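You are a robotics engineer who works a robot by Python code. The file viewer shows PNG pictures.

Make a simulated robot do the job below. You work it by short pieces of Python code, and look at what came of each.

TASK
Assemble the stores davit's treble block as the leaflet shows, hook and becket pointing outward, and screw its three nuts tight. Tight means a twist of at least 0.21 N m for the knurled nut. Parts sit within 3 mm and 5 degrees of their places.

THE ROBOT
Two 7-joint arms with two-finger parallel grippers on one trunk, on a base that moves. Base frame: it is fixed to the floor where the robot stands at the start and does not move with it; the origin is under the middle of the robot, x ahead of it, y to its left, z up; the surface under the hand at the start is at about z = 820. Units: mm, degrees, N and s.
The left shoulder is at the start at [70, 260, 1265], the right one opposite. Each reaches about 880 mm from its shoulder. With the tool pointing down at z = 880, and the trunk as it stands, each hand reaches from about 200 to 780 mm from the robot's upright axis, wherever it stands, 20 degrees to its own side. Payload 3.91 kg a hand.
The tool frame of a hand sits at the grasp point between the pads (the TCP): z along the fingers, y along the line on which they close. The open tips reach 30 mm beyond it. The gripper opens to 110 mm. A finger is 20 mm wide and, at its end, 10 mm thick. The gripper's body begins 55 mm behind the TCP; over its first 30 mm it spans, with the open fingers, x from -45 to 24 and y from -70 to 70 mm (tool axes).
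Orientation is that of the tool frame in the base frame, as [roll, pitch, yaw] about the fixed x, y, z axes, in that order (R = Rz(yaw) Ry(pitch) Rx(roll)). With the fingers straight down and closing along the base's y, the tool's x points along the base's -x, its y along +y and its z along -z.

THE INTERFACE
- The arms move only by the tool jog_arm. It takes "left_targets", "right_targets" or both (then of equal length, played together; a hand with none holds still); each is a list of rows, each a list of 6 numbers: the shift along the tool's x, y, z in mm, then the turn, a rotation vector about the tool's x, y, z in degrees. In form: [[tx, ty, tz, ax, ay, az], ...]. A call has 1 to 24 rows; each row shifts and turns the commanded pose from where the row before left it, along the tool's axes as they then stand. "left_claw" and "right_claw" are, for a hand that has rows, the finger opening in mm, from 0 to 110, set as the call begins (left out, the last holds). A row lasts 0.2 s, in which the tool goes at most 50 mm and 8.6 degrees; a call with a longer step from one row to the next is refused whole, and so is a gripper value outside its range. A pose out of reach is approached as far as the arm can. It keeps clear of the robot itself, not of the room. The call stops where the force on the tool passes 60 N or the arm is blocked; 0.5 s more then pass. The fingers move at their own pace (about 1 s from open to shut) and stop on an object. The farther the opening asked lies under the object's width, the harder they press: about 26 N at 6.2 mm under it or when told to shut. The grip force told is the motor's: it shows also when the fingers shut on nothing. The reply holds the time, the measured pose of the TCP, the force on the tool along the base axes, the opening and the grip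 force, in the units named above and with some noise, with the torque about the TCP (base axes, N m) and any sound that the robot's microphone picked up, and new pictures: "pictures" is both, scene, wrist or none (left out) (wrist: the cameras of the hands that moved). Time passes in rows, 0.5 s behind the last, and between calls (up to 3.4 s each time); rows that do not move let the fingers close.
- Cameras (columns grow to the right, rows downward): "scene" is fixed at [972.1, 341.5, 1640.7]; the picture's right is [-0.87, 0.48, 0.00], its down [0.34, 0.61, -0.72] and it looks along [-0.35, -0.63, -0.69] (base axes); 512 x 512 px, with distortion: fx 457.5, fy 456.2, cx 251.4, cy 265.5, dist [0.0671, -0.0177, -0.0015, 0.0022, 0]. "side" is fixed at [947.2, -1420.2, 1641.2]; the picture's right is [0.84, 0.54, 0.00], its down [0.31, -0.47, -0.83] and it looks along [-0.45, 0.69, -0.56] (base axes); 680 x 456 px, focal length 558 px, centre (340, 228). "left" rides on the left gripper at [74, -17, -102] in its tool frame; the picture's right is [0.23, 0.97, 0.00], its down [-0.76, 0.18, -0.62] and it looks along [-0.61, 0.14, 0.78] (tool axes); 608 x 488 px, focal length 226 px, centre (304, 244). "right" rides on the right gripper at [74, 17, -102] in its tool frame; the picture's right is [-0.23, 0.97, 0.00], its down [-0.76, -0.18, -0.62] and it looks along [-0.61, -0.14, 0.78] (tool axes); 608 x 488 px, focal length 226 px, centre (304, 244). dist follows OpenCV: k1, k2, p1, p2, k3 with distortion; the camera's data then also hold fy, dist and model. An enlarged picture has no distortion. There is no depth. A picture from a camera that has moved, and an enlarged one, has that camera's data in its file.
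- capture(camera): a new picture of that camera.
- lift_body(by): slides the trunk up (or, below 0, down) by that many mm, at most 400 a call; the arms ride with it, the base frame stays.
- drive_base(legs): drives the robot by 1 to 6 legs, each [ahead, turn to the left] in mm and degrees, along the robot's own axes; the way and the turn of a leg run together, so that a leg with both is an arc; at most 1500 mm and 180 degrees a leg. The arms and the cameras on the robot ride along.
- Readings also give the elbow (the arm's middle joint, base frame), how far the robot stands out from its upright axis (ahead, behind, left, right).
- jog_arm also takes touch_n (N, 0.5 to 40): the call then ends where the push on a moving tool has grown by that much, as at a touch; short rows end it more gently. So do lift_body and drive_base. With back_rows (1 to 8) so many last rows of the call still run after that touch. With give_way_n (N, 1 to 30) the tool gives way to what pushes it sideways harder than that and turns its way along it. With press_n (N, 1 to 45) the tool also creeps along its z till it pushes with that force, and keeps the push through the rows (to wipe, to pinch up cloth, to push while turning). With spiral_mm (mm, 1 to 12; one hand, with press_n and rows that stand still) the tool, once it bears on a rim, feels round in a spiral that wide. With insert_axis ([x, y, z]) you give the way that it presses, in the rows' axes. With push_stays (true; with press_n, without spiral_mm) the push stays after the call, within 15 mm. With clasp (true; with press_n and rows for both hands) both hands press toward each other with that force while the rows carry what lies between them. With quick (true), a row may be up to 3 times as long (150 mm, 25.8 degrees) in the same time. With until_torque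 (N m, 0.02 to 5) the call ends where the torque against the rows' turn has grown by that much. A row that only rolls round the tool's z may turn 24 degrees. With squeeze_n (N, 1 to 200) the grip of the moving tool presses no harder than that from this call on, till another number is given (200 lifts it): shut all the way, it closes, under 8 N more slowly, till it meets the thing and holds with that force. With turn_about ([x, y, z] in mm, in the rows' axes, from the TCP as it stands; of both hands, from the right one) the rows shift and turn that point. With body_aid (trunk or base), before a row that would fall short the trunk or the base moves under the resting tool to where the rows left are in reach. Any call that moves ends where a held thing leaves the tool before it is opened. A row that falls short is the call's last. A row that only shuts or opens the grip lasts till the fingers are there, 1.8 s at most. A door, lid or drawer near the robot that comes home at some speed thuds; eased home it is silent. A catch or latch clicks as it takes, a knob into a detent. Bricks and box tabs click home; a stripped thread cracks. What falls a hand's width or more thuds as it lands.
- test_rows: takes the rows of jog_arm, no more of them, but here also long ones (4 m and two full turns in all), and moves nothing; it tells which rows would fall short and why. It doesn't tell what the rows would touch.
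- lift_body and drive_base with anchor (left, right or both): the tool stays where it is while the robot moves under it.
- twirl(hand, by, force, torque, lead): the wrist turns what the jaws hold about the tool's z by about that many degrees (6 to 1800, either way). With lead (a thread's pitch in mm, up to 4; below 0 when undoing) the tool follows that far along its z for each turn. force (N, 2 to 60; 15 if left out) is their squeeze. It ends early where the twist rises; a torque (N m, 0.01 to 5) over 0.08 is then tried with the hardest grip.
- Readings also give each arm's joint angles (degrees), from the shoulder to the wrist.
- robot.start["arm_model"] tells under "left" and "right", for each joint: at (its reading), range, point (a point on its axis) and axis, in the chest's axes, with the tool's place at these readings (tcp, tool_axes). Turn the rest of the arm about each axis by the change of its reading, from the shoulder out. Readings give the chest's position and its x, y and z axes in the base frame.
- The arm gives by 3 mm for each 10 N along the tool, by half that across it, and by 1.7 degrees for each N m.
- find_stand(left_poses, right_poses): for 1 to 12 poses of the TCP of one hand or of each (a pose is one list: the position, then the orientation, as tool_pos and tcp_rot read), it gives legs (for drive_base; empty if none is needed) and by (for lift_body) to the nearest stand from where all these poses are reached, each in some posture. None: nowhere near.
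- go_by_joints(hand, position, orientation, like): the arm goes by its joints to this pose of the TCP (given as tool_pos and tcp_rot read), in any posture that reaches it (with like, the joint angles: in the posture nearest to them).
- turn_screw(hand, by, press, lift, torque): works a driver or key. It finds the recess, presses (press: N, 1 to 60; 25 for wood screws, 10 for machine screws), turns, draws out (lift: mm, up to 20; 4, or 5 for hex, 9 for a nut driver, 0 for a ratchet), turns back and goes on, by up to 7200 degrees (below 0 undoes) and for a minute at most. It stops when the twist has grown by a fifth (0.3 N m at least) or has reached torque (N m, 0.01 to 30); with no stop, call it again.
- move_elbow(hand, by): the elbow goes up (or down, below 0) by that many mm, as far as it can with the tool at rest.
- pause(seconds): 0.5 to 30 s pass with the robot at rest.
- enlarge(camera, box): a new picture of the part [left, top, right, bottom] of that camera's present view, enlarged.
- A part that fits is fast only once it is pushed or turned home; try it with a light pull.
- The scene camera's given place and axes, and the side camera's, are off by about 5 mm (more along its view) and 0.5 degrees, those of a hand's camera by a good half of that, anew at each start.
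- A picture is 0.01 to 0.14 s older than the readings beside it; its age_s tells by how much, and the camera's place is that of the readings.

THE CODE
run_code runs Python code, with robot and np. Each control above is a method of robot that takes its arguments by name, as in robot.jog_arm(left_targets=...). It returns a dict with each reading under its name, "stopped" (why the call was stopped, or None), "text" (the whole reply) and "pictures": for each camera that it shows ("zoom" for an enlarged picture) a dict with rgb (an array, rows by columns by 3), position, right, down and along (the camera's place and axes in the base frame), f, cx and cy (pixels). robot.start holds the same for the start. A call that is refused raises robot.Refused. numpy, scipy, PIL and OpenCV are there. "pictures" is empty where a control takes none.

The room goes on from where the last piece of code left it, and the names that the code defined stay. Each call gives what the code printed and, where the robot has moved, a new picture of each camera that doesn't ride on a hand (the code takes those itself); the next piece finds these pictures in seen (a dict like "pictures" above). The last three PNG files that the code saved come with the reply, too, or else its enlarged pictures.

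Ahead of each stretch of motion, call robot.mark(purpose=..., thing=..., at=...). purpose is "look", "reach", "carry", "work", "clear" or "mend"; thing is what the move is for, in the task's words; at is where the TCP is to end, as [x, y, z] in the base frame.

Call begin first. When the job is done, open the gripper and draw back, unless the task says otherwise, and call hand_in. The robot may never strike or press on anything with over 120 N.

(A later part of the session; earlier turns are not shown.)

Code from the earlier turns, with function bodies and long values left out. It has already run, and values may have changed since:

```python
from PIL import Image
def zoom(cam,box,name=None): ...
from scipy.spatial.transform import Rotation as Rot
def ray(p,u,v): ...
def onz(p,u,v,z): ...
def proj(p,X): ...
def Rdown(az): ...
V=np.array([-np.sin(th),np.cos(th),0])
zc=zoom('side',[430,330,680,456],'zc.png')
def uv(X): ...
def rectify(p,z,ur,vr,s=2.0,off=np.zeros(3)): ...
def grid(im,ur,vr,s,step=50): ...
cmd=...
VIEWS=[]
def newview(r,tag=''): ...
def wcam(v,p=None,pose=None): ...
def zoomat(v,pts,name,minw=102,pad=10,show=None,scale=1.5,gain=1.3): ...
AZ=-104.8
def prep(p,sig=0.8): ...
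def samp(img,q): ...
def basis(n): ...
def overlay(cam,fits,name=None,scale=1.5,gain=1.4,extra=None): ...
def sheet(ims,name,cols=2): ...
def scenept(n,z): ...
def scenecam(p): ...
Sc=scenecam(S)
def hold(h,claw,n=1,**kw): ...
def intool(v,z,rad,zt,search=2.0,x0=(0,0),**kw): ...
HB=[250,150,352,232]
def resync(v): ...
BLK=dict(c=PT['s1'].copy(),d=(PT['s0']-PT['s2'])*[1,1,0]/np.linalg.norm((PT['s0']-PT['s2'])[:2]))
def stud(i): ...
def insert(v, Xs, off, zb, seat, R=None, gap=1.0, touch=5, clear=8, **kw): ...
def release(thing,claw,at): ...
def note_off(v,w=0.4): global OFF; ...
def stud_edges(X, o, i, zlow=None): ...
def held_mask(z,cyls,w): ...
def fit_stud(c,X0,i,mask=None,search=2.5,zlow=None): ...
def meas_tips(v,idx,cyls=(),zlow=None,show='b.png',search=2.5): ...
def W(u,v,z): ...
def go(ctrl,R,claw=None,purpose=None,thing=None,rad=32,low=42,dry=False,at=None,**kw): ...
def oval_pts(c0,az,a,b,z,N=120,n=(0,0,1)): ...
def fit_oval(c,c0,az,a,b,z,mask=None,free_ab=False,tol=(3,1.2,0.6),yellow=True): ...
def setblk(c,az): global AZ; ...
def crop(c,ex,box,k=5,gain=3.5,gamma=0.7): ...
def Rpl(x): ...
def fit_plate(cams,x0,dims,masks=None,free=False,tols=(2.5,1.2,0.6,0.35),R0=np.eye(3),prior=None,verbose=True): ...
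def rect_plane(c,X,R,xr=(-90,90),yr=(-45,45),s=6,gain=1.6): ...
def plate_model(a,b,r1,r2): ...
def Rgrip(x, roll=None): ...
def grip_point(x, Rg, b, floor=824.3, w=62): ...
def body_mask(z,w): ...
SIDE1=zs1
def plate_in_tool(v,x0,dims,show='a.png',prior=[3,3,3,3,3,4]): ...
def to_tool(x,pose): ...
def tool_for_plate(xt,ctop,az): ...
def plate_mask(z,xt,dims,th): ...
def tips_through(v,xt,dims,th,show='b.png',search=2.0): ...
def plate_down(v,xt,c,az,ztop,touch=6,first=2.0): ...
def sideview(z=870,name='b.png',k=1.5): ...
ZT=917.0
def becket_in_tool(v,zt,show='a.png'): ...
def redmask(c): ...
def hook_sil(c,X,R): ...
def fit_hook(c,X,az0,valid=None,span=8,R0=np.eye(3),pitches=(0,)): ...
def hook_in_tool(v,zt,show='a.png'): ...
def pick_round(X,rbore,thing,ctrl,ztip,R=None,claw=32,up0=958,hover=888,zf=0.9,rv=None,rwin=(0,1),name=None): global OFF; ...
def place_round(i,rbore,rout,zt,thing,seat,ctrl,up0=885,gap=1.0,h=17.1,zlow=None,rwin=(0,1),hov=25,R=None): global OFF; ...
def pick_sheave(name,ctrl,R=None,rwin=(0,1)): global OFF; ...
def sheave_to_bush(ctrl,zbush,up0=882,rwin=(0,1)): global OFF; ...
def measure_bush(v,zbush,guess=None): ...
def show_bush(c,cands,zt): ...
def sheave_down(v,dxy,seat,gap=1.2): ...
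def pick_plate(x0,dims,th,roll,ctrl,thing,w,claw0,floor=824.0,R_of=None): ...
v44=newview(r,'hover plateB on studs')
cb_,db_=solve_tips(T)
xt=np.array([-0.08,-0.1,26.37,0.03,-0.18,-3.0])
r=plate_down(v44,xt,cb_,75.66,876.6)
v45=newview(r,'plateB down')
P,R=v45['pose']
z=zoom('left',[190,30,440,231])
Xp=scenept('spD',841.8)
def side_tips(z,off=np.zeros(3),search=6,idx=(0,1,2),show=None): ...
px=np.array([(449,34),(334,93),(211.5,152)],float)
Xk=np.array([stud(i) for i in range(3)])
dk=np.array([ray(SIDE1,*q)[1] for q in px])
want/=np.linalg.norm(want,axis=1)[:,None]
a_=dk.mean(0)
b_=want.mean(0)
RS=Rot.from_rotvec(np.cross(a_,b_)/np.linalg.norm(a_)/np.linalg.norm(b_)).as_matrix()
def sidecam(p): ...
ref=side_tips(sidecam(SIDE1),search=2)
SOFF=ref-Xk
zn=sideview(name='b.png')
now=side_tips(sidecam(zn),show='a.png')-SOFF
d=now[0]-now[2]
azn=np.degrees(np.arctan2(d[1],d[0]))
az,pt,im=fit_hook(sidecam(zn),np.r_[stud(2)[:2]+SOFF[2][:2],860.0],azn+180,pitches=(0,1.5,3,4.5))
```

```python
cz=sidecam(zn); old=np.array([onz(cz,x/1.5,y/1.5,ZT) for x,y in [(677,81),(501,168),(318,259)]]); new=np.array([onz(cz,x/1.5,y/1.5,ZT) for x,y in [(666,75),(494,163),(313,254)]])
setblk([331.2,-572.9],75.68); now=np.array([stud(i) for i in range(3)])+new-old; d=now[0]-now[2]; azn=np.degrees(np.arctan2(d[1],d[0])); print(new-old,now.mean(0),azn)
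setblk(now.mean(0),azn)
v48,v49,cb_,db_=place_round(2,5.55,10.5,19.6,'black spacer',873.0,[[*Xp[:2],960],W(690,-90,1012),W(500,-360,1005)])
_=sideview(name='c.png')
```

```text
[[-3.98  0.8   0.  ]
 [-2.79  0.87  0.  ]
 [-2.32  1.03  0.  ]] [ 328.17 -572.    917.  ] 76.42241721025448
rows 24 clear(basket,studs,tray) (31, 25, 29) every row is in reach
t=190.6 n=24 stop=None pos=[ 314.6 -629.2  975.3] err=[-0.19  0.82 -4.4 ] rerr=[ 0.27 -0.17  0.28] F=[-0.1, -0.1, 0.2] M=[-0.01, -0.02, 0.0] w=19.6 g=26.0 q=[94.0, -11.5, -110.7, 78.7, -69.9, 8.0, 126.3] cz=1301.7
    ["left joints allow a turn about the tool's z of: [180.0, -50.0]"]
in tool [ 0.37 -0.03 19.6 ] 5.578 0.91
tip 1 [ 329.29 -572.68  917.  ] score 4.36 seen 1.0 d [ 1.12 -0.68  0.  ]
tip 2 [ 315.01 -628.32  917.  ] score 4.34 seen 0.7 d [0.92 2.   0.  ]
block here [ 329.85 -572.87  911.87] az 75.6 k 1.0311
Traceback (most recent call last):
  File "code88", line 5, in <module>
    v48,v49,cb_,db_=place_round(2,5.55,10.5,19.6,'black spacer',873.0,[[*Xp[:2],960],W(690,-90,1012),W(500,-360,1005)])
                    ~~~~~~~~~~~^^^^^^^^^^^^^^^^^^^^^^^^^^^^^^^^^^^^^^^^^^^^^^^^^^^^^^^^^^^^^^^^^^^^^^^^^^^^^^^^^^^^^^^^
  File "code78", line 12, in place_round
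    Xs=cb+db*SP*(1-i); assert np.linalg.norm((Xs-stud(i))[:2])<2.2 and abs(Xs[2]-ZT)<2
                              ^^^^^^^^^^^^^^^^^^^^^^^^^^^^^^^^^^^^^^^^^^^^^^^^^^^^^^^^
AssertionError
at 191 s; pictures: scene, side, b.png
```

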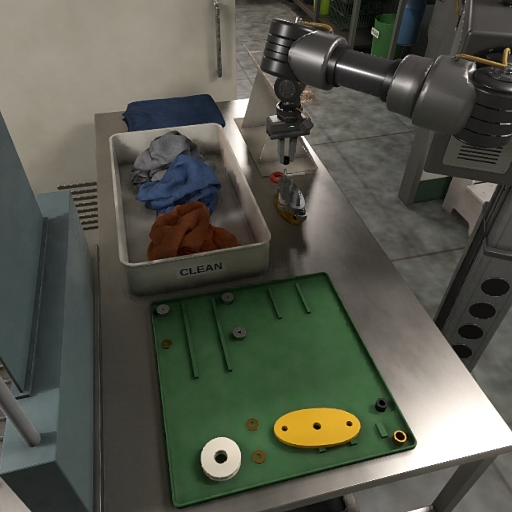

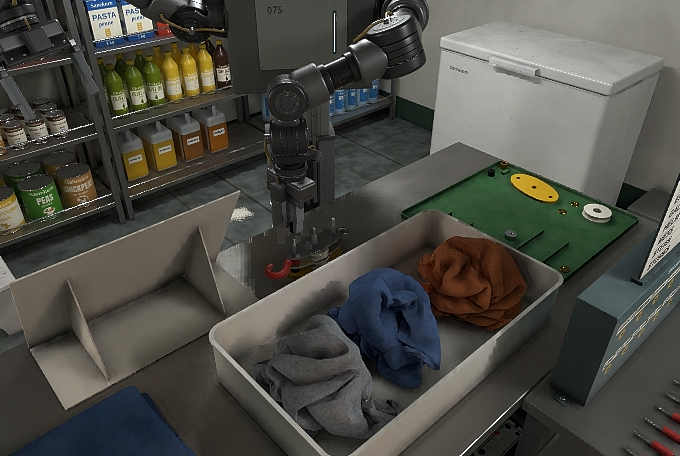

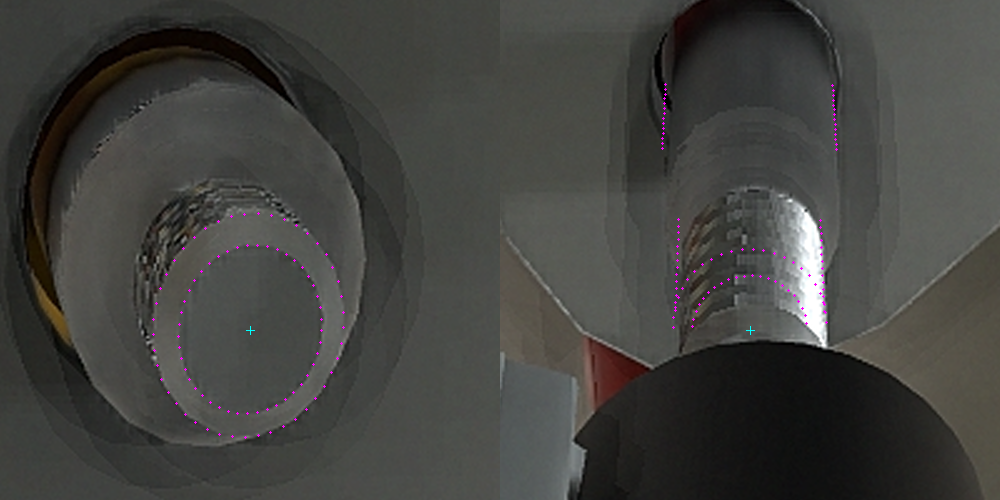

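```python
def fit_second(v,X1,i,sgn,cyls,zlow=None,show='b.png',mask=None):
    z=v['z'].get(f's{i}') or zoomat(v,[stud(i)],f's{i}'); c=wcam(v,z); img=prep(c); m=held_mask(z,cyls,v['w']) if mask is None else mask; az0=np.degrees(np.arctan2(BLK['d'][1],BLK['d'][0])); best=[]
    for az in np.arange(az0-2,az0+2.01,0.04):
        X=X1+sgn*60*np.array([np.cos(np.radians(az)),np.sin(np.radians(az)),0]); P,N=stud_edges(X,c['position'],i,zlow); q=proj(c,P)
        w=m[np.clip(q[:,1].astype(int),0,487),np.clip(q[:,0].astype(int),0,607)]==0
        g=np.sqrt(np.linalg.norm(samp(img,proj(c,P+N*0.15))[0]-samp(img,proj(c,P-N*0.15))[0],axis=-1)); best.append(((g*w).sum()/max(w.sum(),25),az,X,q[w]))
    s,az,X,q=max(best,key=lambda b:b[0]); qq=proj(c,X); im=overlay(c,[dict(X=X,pts=q)],None,2.5,1.6); x=int(np.clip(qq[0]*2.5-300,0,920)); y=int(np.clip(qq[1]*2.5-400,0,620)); Image.fromarray(im[y:y+600,x:x+600]).save(show)
    print('stud',i,X,'az',round(az,2),'score',round(s,2)); return X,az
v48=VIEWS[-1]; cy=[(0.37,-0.03,10.5,18.6,36.7)]
T=meas_tips(v48,[1],cy,show=None); X2,azn=fit_second(v48,T[1]['X'],2,-1,cy)
```

```text
tip 1 [ 329.29 -572.68  917.  ] score 4.38 seen 1.0 d [ 1.12 -0.68  0.  ]
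stud 2 [ 315.17 -630.99  917.  ] az 76.38 score 5.21
at 191 s; pictures: b.png
```

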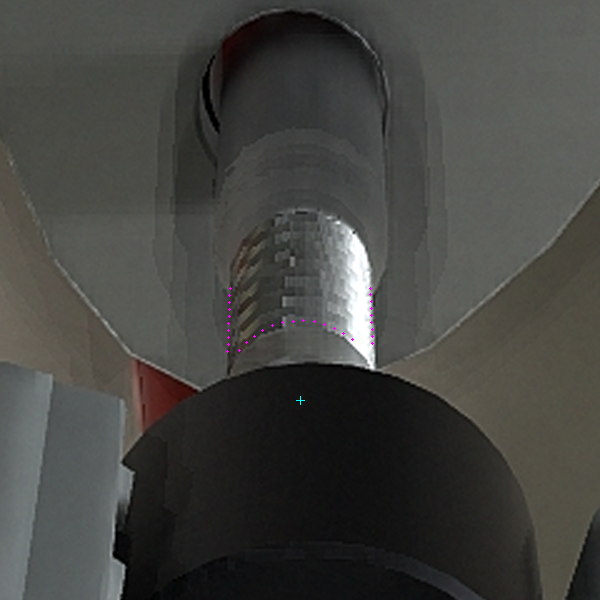

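```python
setblk([328.9,-572.4],76.38)
r=insert(v48,X2,[0.4,-0.03],36.7,873.0,gap=1.0,touch=4.5)
v49=newview(r,'seat spD'); print('underside',v49['pose'][0][2]-36.7)
if r['stopped']: resync(v49)
z=zoom('left',[220,110,400,254]); overlay(wcam(v49,z),[],'a.png',1.2,1.5); _=sideview()
print(uv(scenept('spB',841.8)),uv(scenept('bushB',841.8)))
q=proj(Sc,scenept('spB',835)+V*35); zs2=zoom('scene',[q[0]-43,q[1]-43,q[0]+43,q[1]+43])
im,ok=rectify(scenecam(zs2),832,(440,570),(140,300),6); Image.fromarray(grid(np.clip(im*1.4,0,255).astype(np.uint8),(440,570),(140,300),6,20)).save('c.png')
```

```text
shift [ -0.45  -1.74 -65.25]
t=193.6 n=8 stop=None pos=[ 313.7 -631.7  912. ] err=[-0.63  0.06 -2.45] rerr=[ 0.18 -0.05  0.17] F=[1.2, 1.7, 1.4] M=[0.0, 0.0, 0.06] w=19.6 g=25.7 q=[86.8, -13.0, -114.9, 72.4, -65.9, 4.2, 121.9] cz=1302.4
    ["left joints allow a turn about the tool's z of: [150.0, -60.0]"]
underside 875.4426071367585
[496.96 186.39 841.8 ] [496.78 254.13 841.8 ]
at 194 s; pictures: scene, side, a.png, b.png, c.png
```

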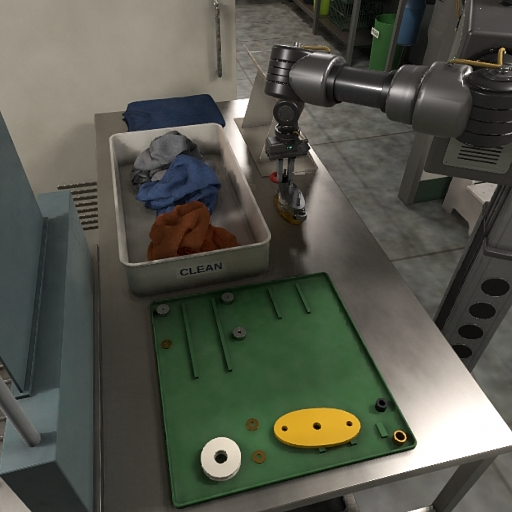

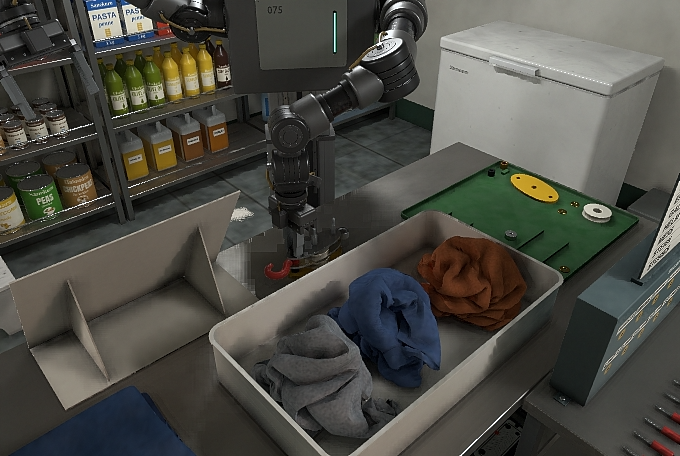

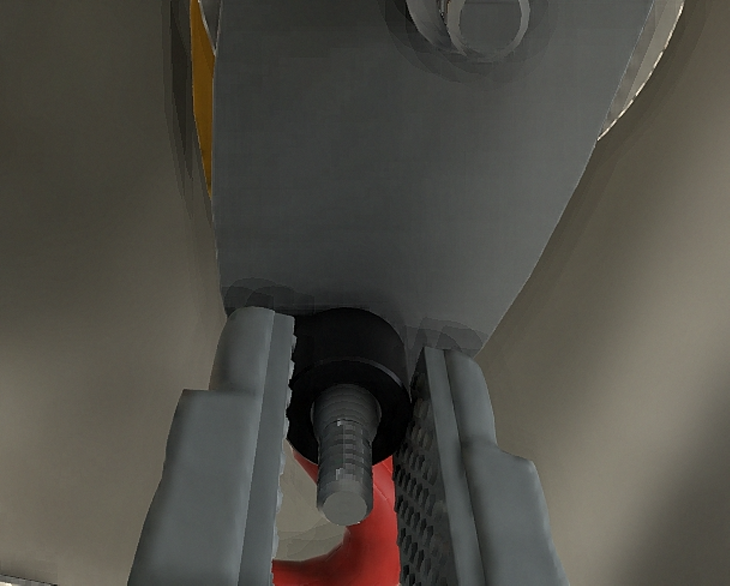

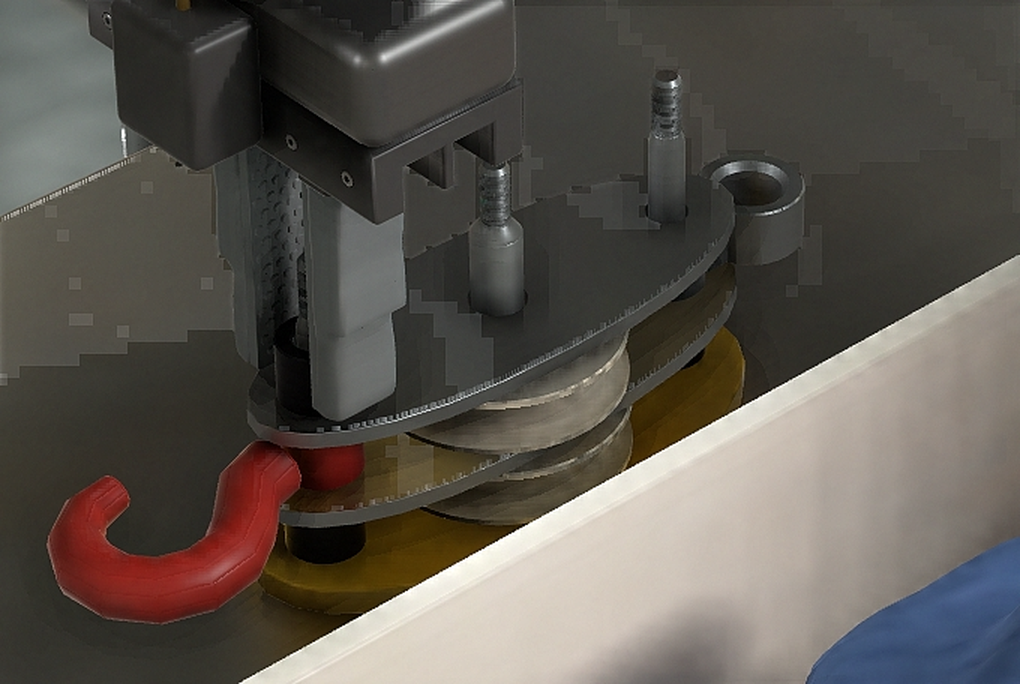

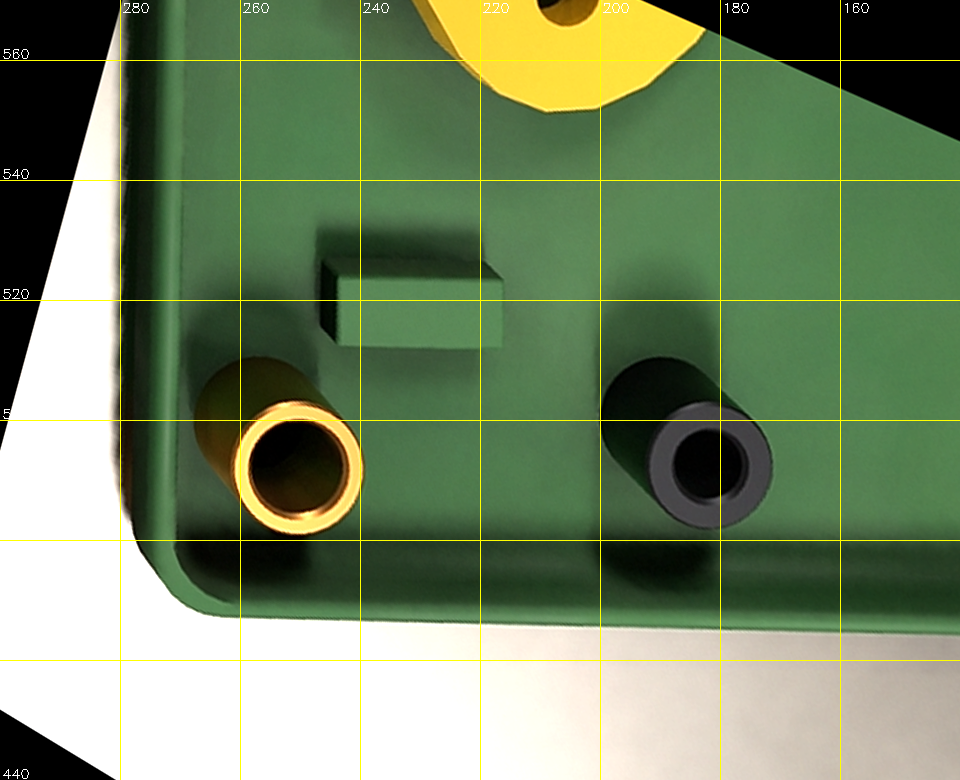

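```python
OFF=np.array([-2.5,2.5,-1.0])
release('black spacer',34,[314,-631,960])
Xp=scenept('spB',842.0)
v50,v51,zt=pick_round(Xp,5.55,'black spacer',[W(490,-350,1000),W(600,-150,990),W(600,40,930),[*Xp[:2],915]],833.0,claw=29,name='spB')
_=sideview()
```

```text
rows 24 clear(basket,studs,tray) (20, 11, 23) every row is in reach
t=199.6 n=24 stop=None pos=[525.8  63.6 889. ] err=[-3.89  3.56  0.  ] rerr=[ 0.44 -0.31  0.12] F=[0.7, -0.1, -0.5] M=[0.03, -0.01, -0.03] w=33.7 g=0.0 q=[89.3, 117.8, -129.3, 125.8, -55.9, -22.2, 36.5] cz=1300.9
    ["left joints allow a turn about the tool's z of: [210.0, -130.0]"]
offset [-3.7   3.    0.39]
[526.85  62.39 841.1 ] 5.577 0.98
t=201.2 n=4 stop=None pos=[528.6  61.5 862. ] err=[-1.94  2.11 -0.61] rerr=[ 0.32 -0.21  0.4 ] F=[-0.5, 0.1, -1.1] M=[-0.04, -0.02, 0.01] w=29.0 g=0.1 q=[94.3, 116.1, -138.1, 121.7, -51.2, -23.2, 33.4] cz=1304.9
    ["left joints allow a turn about the tool's z of: [200.0, -140.0]"]
t=201.9 n=1 stop=None pos=[528.6  61.4 862. ] err=[-1.94  2.01 -0.61] rerr=[ 0.32 -0.21  0.4 ] F=[-1.1, -0.3, -0.2] M=[-0.03, 0.05, -0.02] w=18.8 g=26.5 q=[94.3, 116.0, -138.3, 121.7, -51.0, -23.2, 33.4] cz=1305.3
    ["left joints allow a turn about the tool's z of: [200.0, -140.0]"]
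in tool [ 1.05 -0.03 21.92] 5.558 0.9 by size [ 1.15 -0.06 21.74]
at 202 s; pictures: scene, side, c.png, a.png, b.png
```

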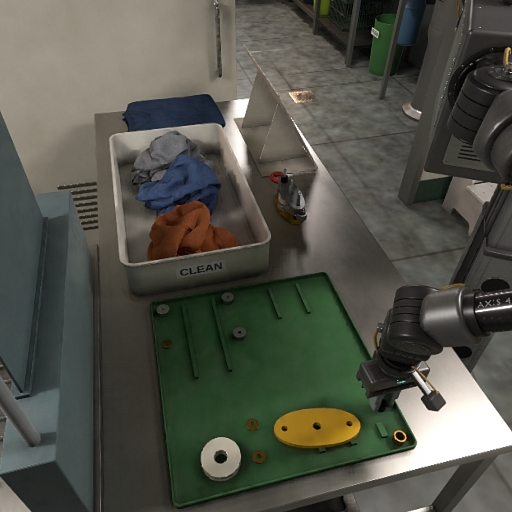

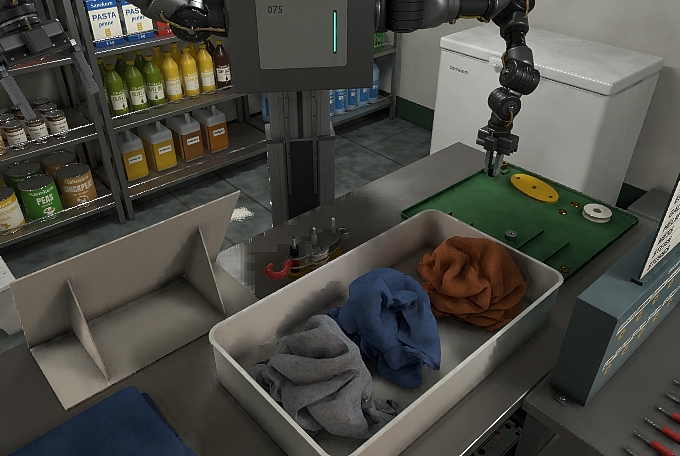

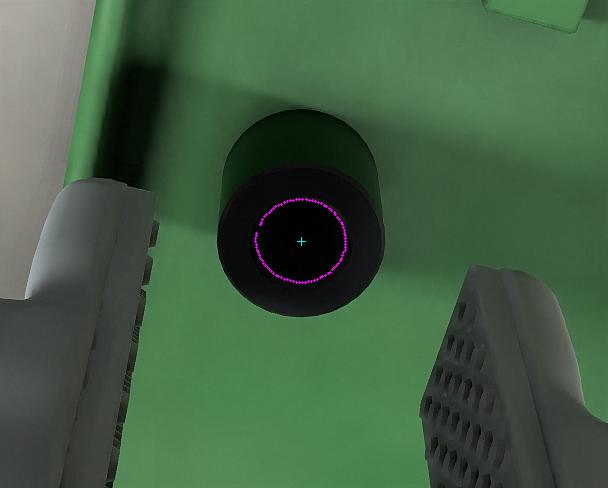

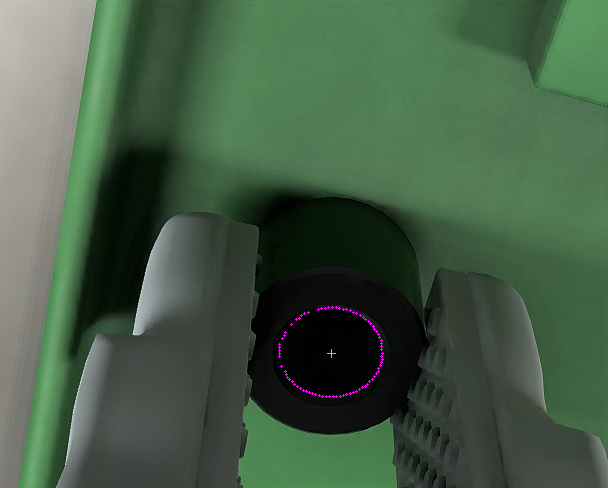

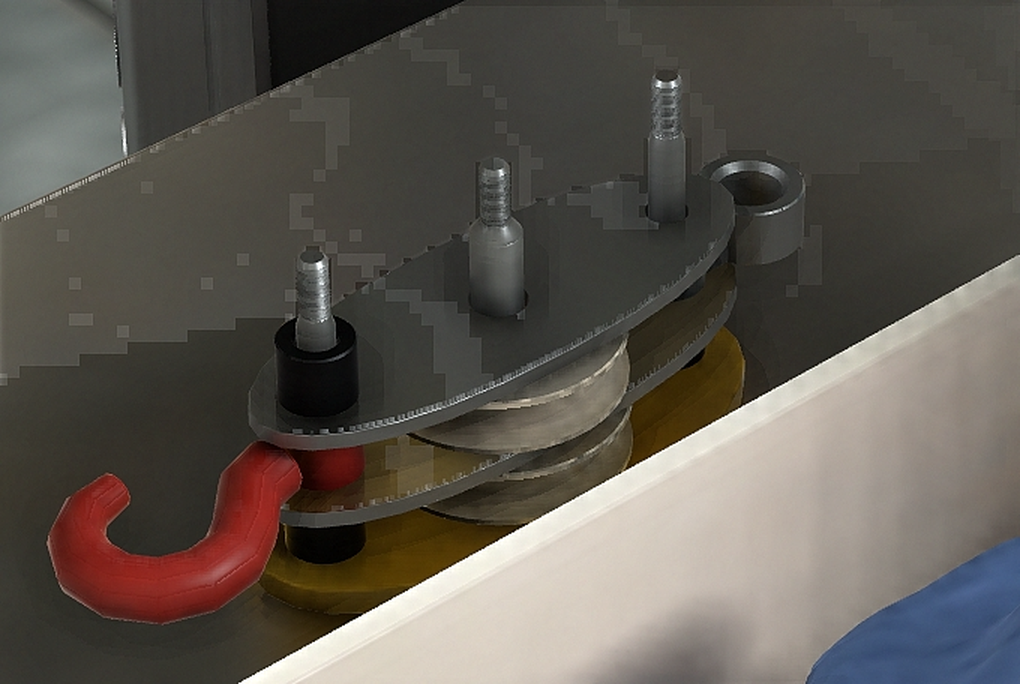

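```python
v51['z']['cheek']=zoom('left',[390,20,608,195]); Image.fromarray(v51['z']['cheek']['rgb']).save('y1.png')
def place_round(i,rbore,rout,zt,thing,seat,ctrl,up0=885,gap=1.0,h=17.1,zlow=None,rwin=(0,1),hov=33,R=None):
    global OFF
    R=Rdown(AZ) if R is None else R
    OFF=np.array([-0.3,-0.3,-2.0]); zb=zt+h
    Ph=stud(i)+[0,0,zb+hov]
    r=go(ctrl+[Ph+V*35+[0,0,6],Ph],R,up0=up0,low=zb+1,rad=34,purpose='carry',thing=thing,at=[*stud(i)[:2],seat+zb],rwin=rwin)
    v=newview(r,'hover stud '+thing); note_off(v)
    z=zoom('left',HB); v['z']['held']=z; f,c=intool(v,z,rbore,zt); print('in tool',f['X'],round(f['r'],3),round(f['frac'],2)); im=overlay(c,[f],None,1)
    assert f['frac']>0.6 and abs(f['r']-rbore)<0.15
    cy=[(f['X'][0],f['X'][1],rout,zt-1,zb)]
    if i==0:
        T=meas_tips(v,[0],cy,search=2); Xs=T[0]['X']; assert T[0]['frac']>0.7
    else:
        T=meas_tips(v,[i-1],cy,show=None); Xs,az=fit_second(v,T[i-1]['X'],i,-1,cy)
    assert np.linalg.norm((Xs-stud(i))[:2])<1.8
    r=insert(v,Xs,f['X'],zb,seat,R=R,gap=gap,touch=4.5)
    v2_=newview(r,'seat '+thing); print('underside at',v2_['pose'][0][2]-zb,'seat',seat)
    if r['stopped']: resync(v2_)
    z=zoom('left',[220,110,400,254]); sheet([im,overlay(wcam(v2_,z),[],None,1,1.5)],'a.png')
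    return v,v2_
v52,v53=place_round(0,5.55,10.5,21.8,'black spacer',873.0,[[*Xp[:2],915],W(600,40,935),W(610,-150,1000),W(500,-320,1003)])
_=sideview(name='c.png')
```

```text
rows 21 clear(basket,studs,tray) (20, 33, 22) every row is in reach
t=206.3 n=21 stop=None pos=[ 343.4 -514.4  987.3] err=[ 0.07 -0.61 -3.6 ] rerr=[ 0.07 -0.12  0.22] F=[0.0, -0.2, -0.6] M=[0.01, 0.0, 0.01] w=18.8 g=26.0 q=[96.0, 3.4, -109.7, 110.3, -70.0, -0.9, 141.0] cz=1306.2
    ["left joints allow a turn about the tool's z of: [320.0, -30.0]"]
in tool [ 1.05 -0.06 21.8 ] 5.549 0.94
tip 0 [ 341.93 -514.99  917.  ] score 4.23 seen 0.81 d [-1.1 -0.9  0. ]
shift [ -1.86  -0.76 -74.89]
t=210.2 n=9 stop=stopped in row 9 (left hand): the force on the tool changed by as much as was asked; the commanded pose now lies on the row's line, as far along as the tool got pos=[ 340.9 -514.   913.4] err=[-0.57  0.54 -2.61] rerr=[ 0.09 -0.21  0.49] F=[0.6, -0.2, 1.1] M=[0.04, 0.01, 0.0] w=18.8 g=26.2 q=[87.6, 1.6, -115.4, 103.3, -65.8, -8.0, 135.8] cz=1307.2
    ["left joints allow a turn about the tool's z of: [320.0, -40.0]", "stopped in row 9 (left hand): the force on the tool changed by as much as was asked; the commanded pose now lies on the row's line, as far along as the tool got"]
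underside at 875.123729346811 seat 873.0
at 210 s; pictures: scene, side, b.png, a.png, c.png
```

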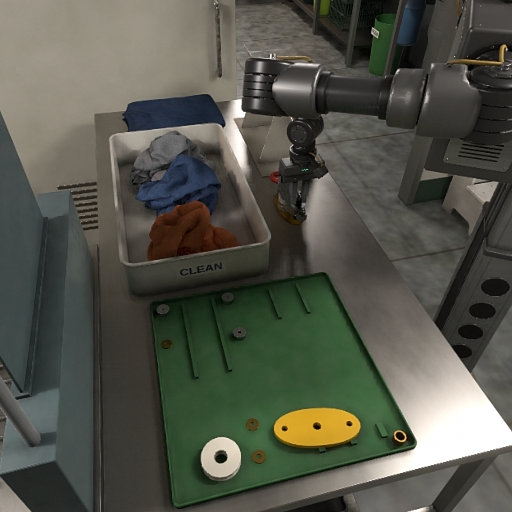

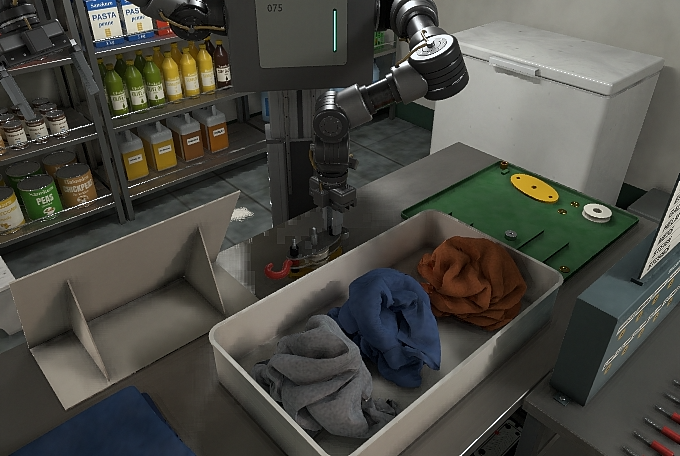

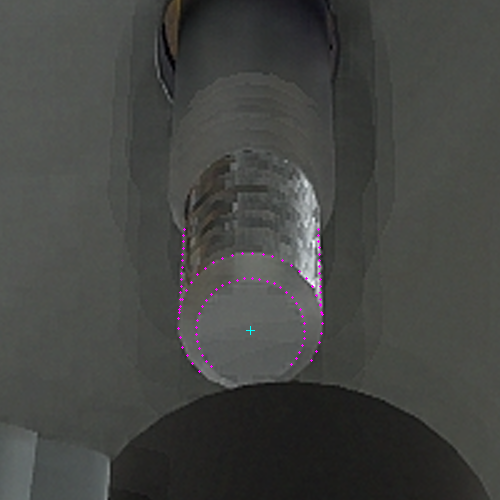

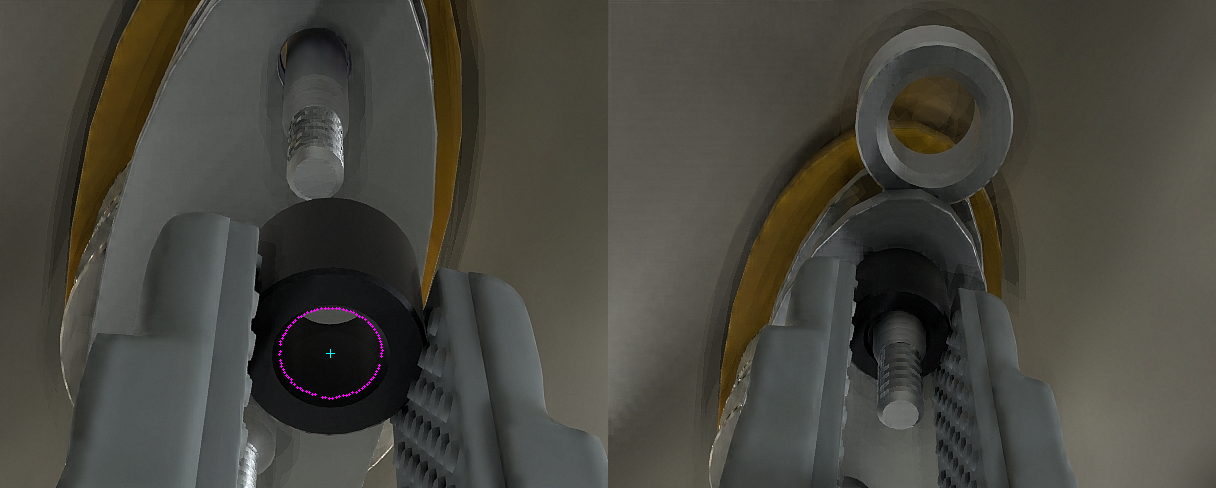

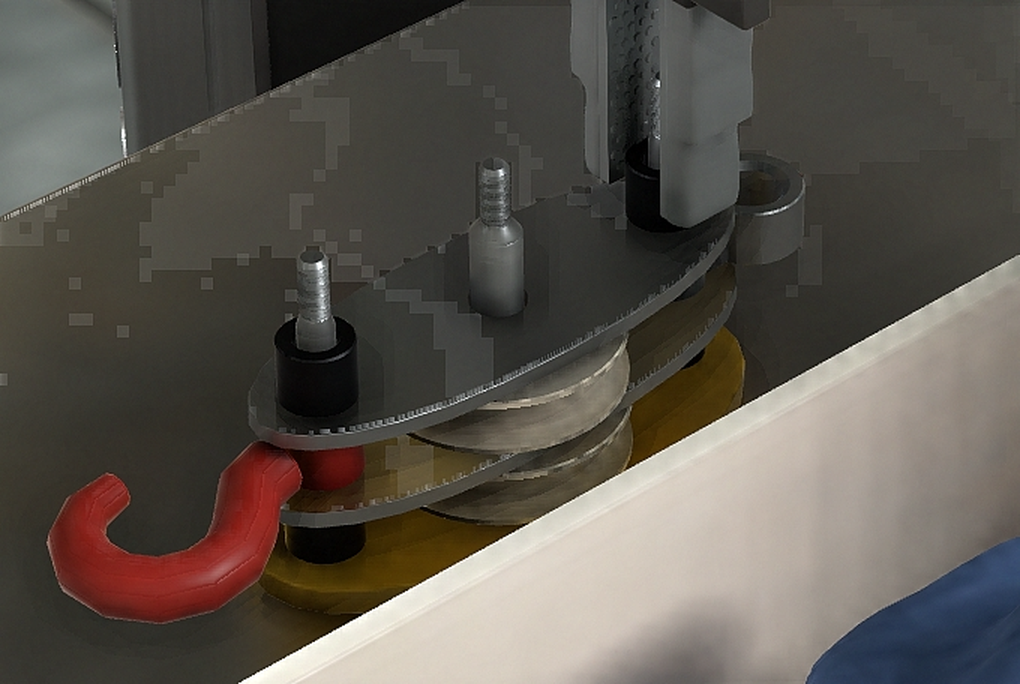

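```python
setblk([328.4,-572.7],76.4); OFF=np.array([-3.0,2.8,2.5])
release('black spacer',34,[342,-514,960])
Xp=scenept('bushB',842.0)
v54,v55,zt=pick_round(Xp,7.55,'bronze bush',[W(495,-320,995),W(600,-150,990),W(595,60,930),[*Xp[:2],915]],833.5,claw=30,zf=1.0,name='bushB')
v54['z']['cheek']=None
zc=zoom('left',[370,100,608,291]); v55['z']['cheek']=zc; Image.fromarray(zc['rgb']).save('b.png')
```

```text
rows 23 clear(basket,studs,tray) (20, 14, 20) every row is in reach
t=215.9 n=23 stop=None pos=[542.  126.4 888.7] err=[-4.17  0.85  3.2 ] rerr=[ 0.44 -0.31  0.2 ] F=[0.4, 0.2, 0.5] M=[0.0, 0.02, -0.03] w=33.6 g=0.1 q=[92.9, 125.3, -128.3, 114.7, -57.3, -16.2, 20.6] cz=1313.0
    ["left joints allow a turn about the tool's z of: [200.0, -150.0]"]
offset [-3.72  0.36  4.35]
[542.87 127.49 841.  ] 7.559 1.0
t=217.7 n=4 stop=stopped in row 4 (left hand): the force on the tool changed by as much as was asked; the commanded pose now lies on the row's line, as far along as the tool got pos=[545.2 128.2 865.6] err=[-1.4   1.07  6.45] rerr=[ 0.2  -0.06  0.33] F=[-0.4, 0.0, 0.8] M=[-0.02, -0.01, 0.02] w=29.6 g=0.0 q=[95.8, 124.0, -134.1, 111.1, -53.7, -16.1, 18.2] cz=1312.9
    ["left joints allow a turn about the tool's z of: [200.0, -160.0]", "stopped in row 4 (left hand): the force on the tool changed by as much as was asked; the commanded pose now lies on the row's line, as far along as the tool got"]
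touched [544.69 128.17 866.24]
Traceback (most recent call last):
  File "code93", line 5, in <module>
    v54,v55,zt=pick_round(Xp,7.55,'bronze bush',[W(495,-320,995),W(600,-150,990),W(595,60,930),[*Xp[:2],915]],833.5,claw=30,zf=1.0,name='bushB')
               ~~~~~~~~~~^^^^^^^^^^^^^^^^^^^^^^^^^^^^^^^^^^^^^^^^^^^^^^^^^^^^^^^^^^^^^^^^^^^^^^^^^^^^^^^^^^^^^^^^^^^^^^^^^^^^^^^^^^^^^^^^^^^^^^^
  File "code77", line 14, in pick_round
    assert v2_['pose'][0][2]<ztip+30+2.5
           ^^^^^^^^^^^^^^^^^^^^^^^^^^^^^
AssertionError
at 218 s; pictures: scene, side, c.png
```

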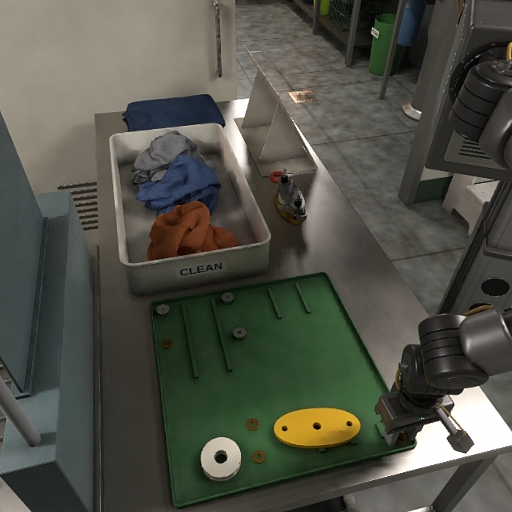

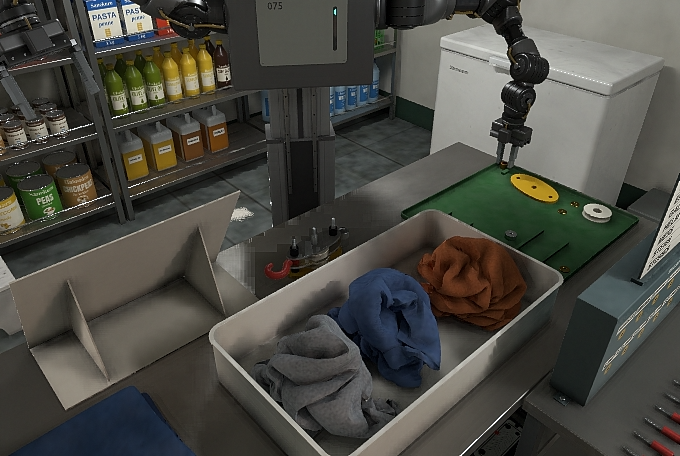

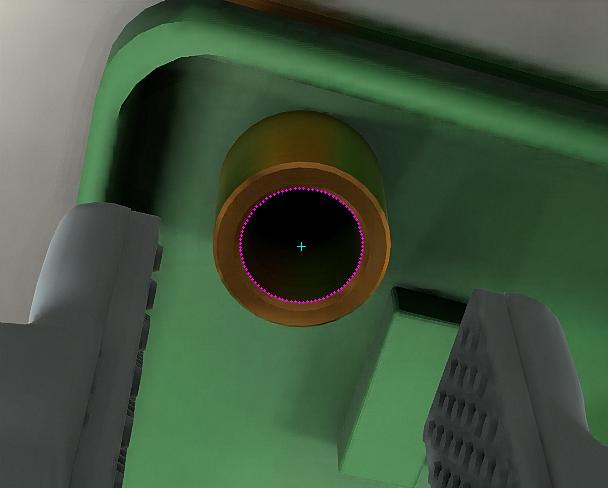

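```python
v=VIEWS[-1]; z=zoom('left',[235,135,385,255]); f,c=intool(v,z,7.55,v['pose'][0][2]-841,search=4); print(f['X'],f['r'],f['frac']); overlay(c,[f],'a.png')
zc=zoom('left',[370,100,608,291]); v['z']['cheek']=zc; Image.fromarray(zc['rgb']).save('b.png'); v55a=v
Image.fromarray(v51['z']['cheek']['rgb']).save('c.png')
```

```text
[-0.08 -0.97 25.24] 7.529582769533807 1.0
at 218 s; pictures: a.png, b.png, c.png
```

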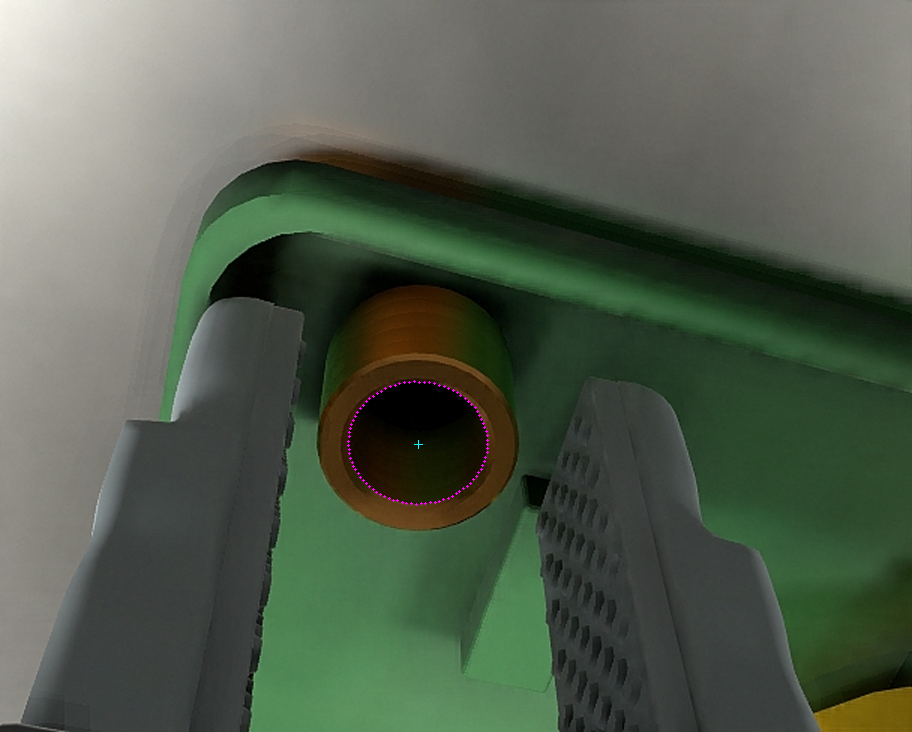

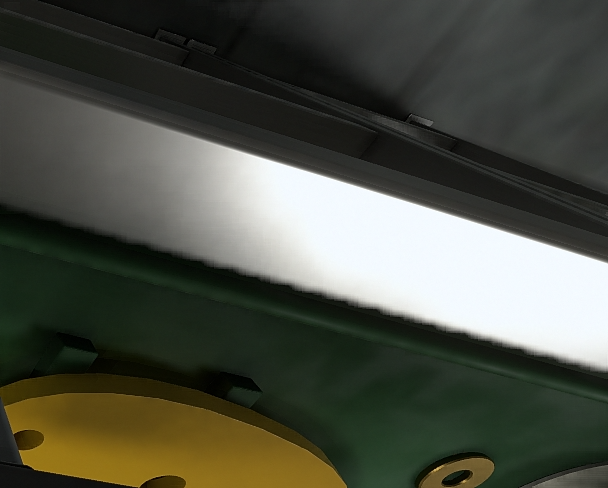

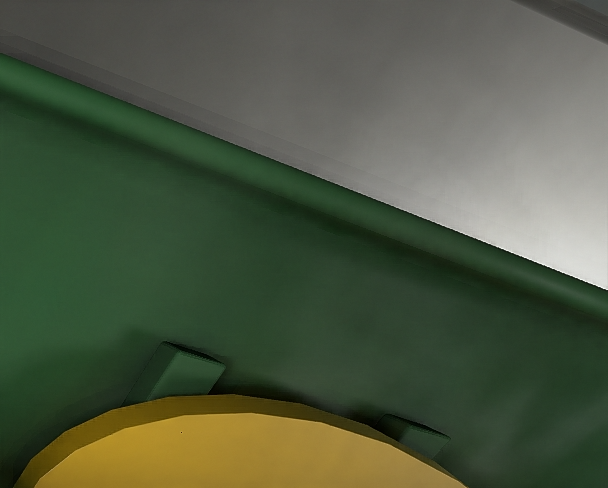

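```python
r=hold('left',0); v55=newview(r,'grip bushB')
z=zoom('left',HB); f,c=intool(v55,z,7.55,25.4); print(f['X'],f['r'],f['frac']); overlay(c,[f],'y.png',1)
assert r['left_gripper_width']>18 and abs(f['X'][0])<2 and abs(f['r']-7.55)<0.1
v56,v57=place_round(1,7.55,11,25.4,'bronze bush',873.8,[[*Xp[:2],920],W(595,60,940),W(610,-150,1003),W(500,-330,1006)],up0=890,gap=1.5)
_=sideview(name='c.png')
```

```text
t=218.5 n=1 stop=None pos=[545.1 128.3 865.4] err=[-1.5   1.17 -0.54] rerr=[ 0.3  -0.09  0.33] F=[-0.6, 0.7, 0.1] M=[0.01, 0.02, 0.0] w=20.2 g=26.0 q=[95.8, 124.1, -134.1, 111.0, -53.6, -16.1, 18.1] cz=1313.0
    ["left joints allow a turn about the tool's z of: [200.0, -160.0]"]
[-0.32 -0.01 25.4 ] 7.54692450230628 1.0
rows 24 clear(basket,studs,tray) (19, 33, 21) every row is in reach
t=223.5 n=24 stop=None pos=[ 329.3 -574.2  988.1] err=[ 0.6 -1.8 -6.4] rerr=[ 0.17 -0.14  0.3 ] F=[0.5, -0.5, -1.2] M=[0.0, -0.06, 0.0] w=20.2 g=26.0 q=[95.3, -3.6, -109.1, 95.3, -70.4, 3.6, 134.0] cz=1308.9
    ["left joints allow a turn about the tool's z of: [320.0, -40.0]"]
in tool [-0.39 -0.02 25.4 ] 7.573 0.94
tip 0 [ 341.95 -513.94  917.  ] score 6.25 seen 1.0 d [-0.56  0.44  0.  ]
stud 1 [ 327.96 -572.29  917.  ] az 76.52 score 4.3
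shift [ -0.53   2.42 -70.95]
t=226.8 n=9 stop=None pos=[ 327.1 -570.2  918.2] err=[-1.07 -0.22 -5.35] rerr=[ 0.44 -0.13  0.54] F=[-1.0, -1.9, 0.5] M=[-0.05, 0.07, 0.01] w=20.2 g=26.0 q=[87.4, -4.5, -113.6, 90.2, -66.7, -2.6, 130.0] cz=1308.9
    ["left joints allow a turn about the tool's z of: [320.0, -40.0]"]
underside at 876.904328614613 seat 873.8
at 227 s; pictures: scene, side, b.png, a.png, c.png
```

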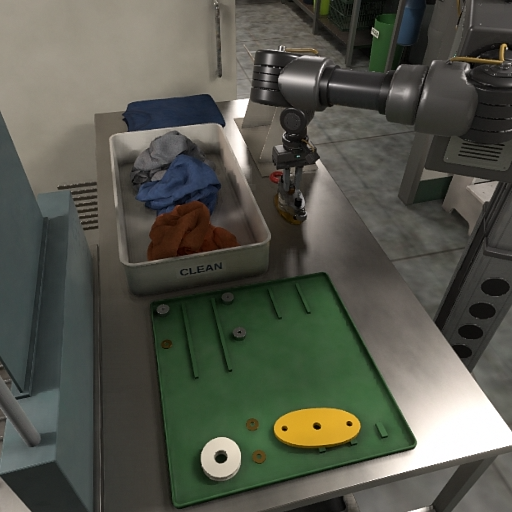

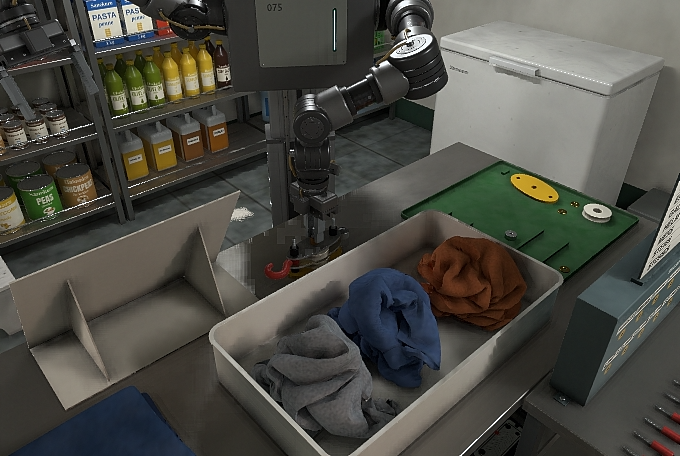

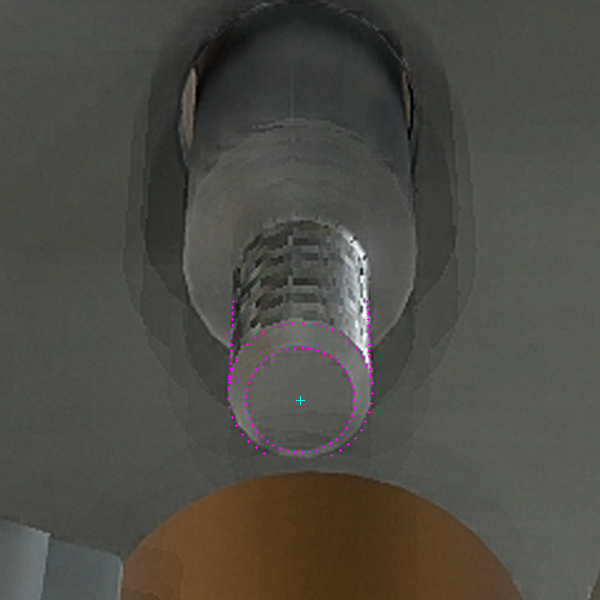

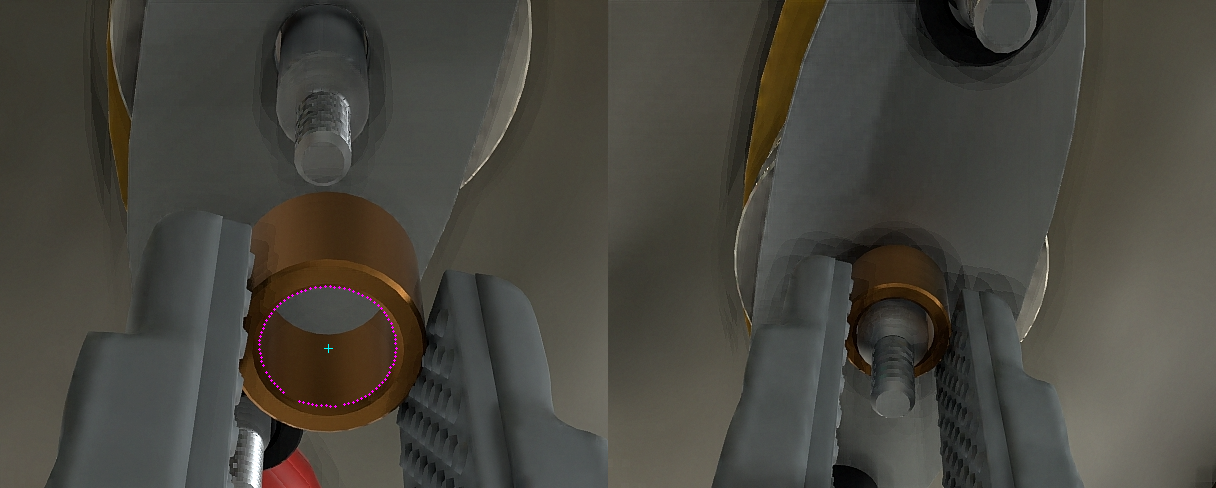

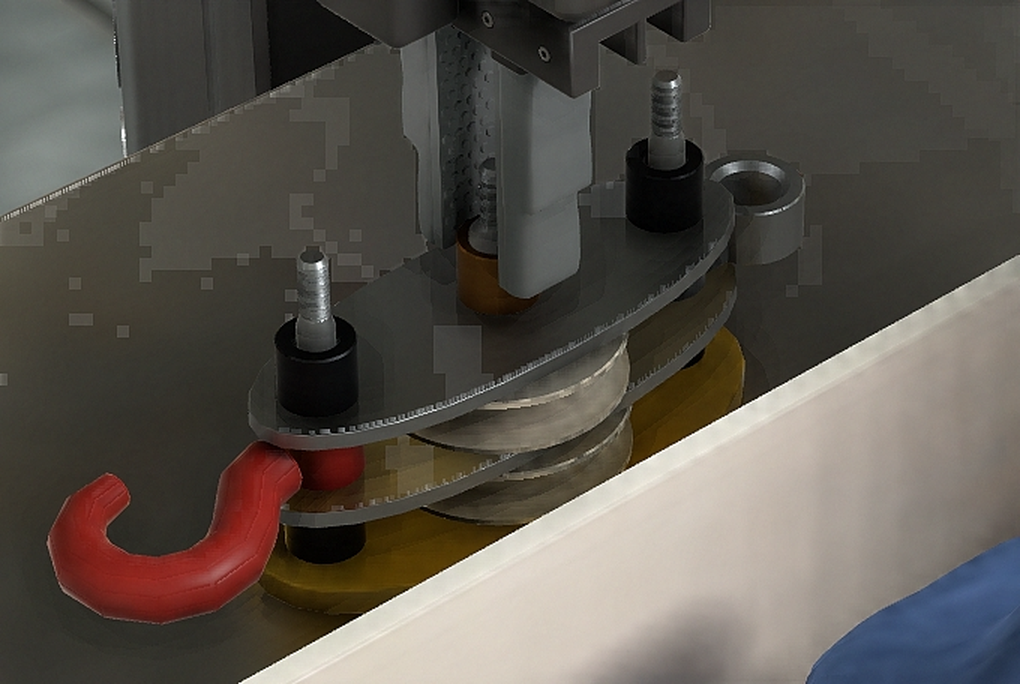

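```python
def resync(v):   # after a touch stop: keep the offset that held before the move
    prev=[w for w in VIEWS if w is not v][-1]; o=prev['pose'][0]-prev['cmd'][0]
    P,R=cmd['left']; cmd['left']=(np.r_[P[:2],v['pose'][0][2]-o[2]],R); v['cmd']=cmd['left']
P,R=cmd['left']; cmd['left']=(P+[0,0,-5.2],R); v57['cmd']=cmd['left']
setblk([328.2,-572.4],76.45); OFF=np.array([-1.8,2.3,2.5])
release('bronze bush',34,[328,-572,960])
v58,v59,Xh=pick_sheave('sheaveC',[W(490,-340,1000),W(690,-60,1005)])
zc=zoom('left',[0,60,260,269]); v59['z']['cheek']=zc; Image.fromarray(zc['rgb']).save('b.png')
```

```text
[842.72   6.57 841.  ] [816.82 207.4  841.  ]
rows 24 clear(basket,studs,tray) (31, 19, 20) every row is in reach
t=232.5 n=24 stop=None pos=[841.9   7.1 885.5] err=[-2.62  2.83  4.  ] rerr=[0.02 0.1  0.15] F=[0.2, -0.6, 0.2] M=[-0.02, -0.01, -0.02] w=82.3 g=0.0 q=[78.5, 73.6, -121.2, 54.4, -52.0, 20.1, 24.0] cz=1314.6
    ["left joints allow a turn about the tool's z of: [200.0, -160.0]"]
offset [-2.66  2.37  4.74]
[842.62   6.32 840.  ] 11.416 0.96
t=234.2 n=5 stop=None pos=[841.8   7.8 855. ] err=[-3.48  3.85  5.54] rerr=[0.19 0.05 0.3 ] F=[-0.2, 0.0, -0.1] M=[0.0, 0.01, 0.0] w=82.3 g=0.0 q=[71.5, 70.6, -120.4, 50.3, -46.4, 22.9, 26.1] cz=1314.6
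    ["left joints allow a turn about the tool's z of: [210.0, -170.0]"]
t=235.2 n=1 stop=None pos=[840.9   7.1 855.4] err=[-4.38  3.15  5.94] rerr=[0.19 0.05 0.3 ] F=[0.4, 0.2, 0.5] M=[-0.02, 0.01, -0.03] w=69.1 g=26.0 q=[71.7, 70.7, -120.4, 50.3, -46.5, 22.9, 26.0] cz=1314.6
    ["left joints allow a turn about the tool's z of: [210.0, -170.0]"]
bore [-0.09 -0.28 15.  ] 11.3 0.96 rim [-0.07 -0.27 14.5 ] 34.47 0.66 scaled [-1.21 -0.01 16.84]
at 235 s; pictures: scene, side, c.png, a.png, b.png
```

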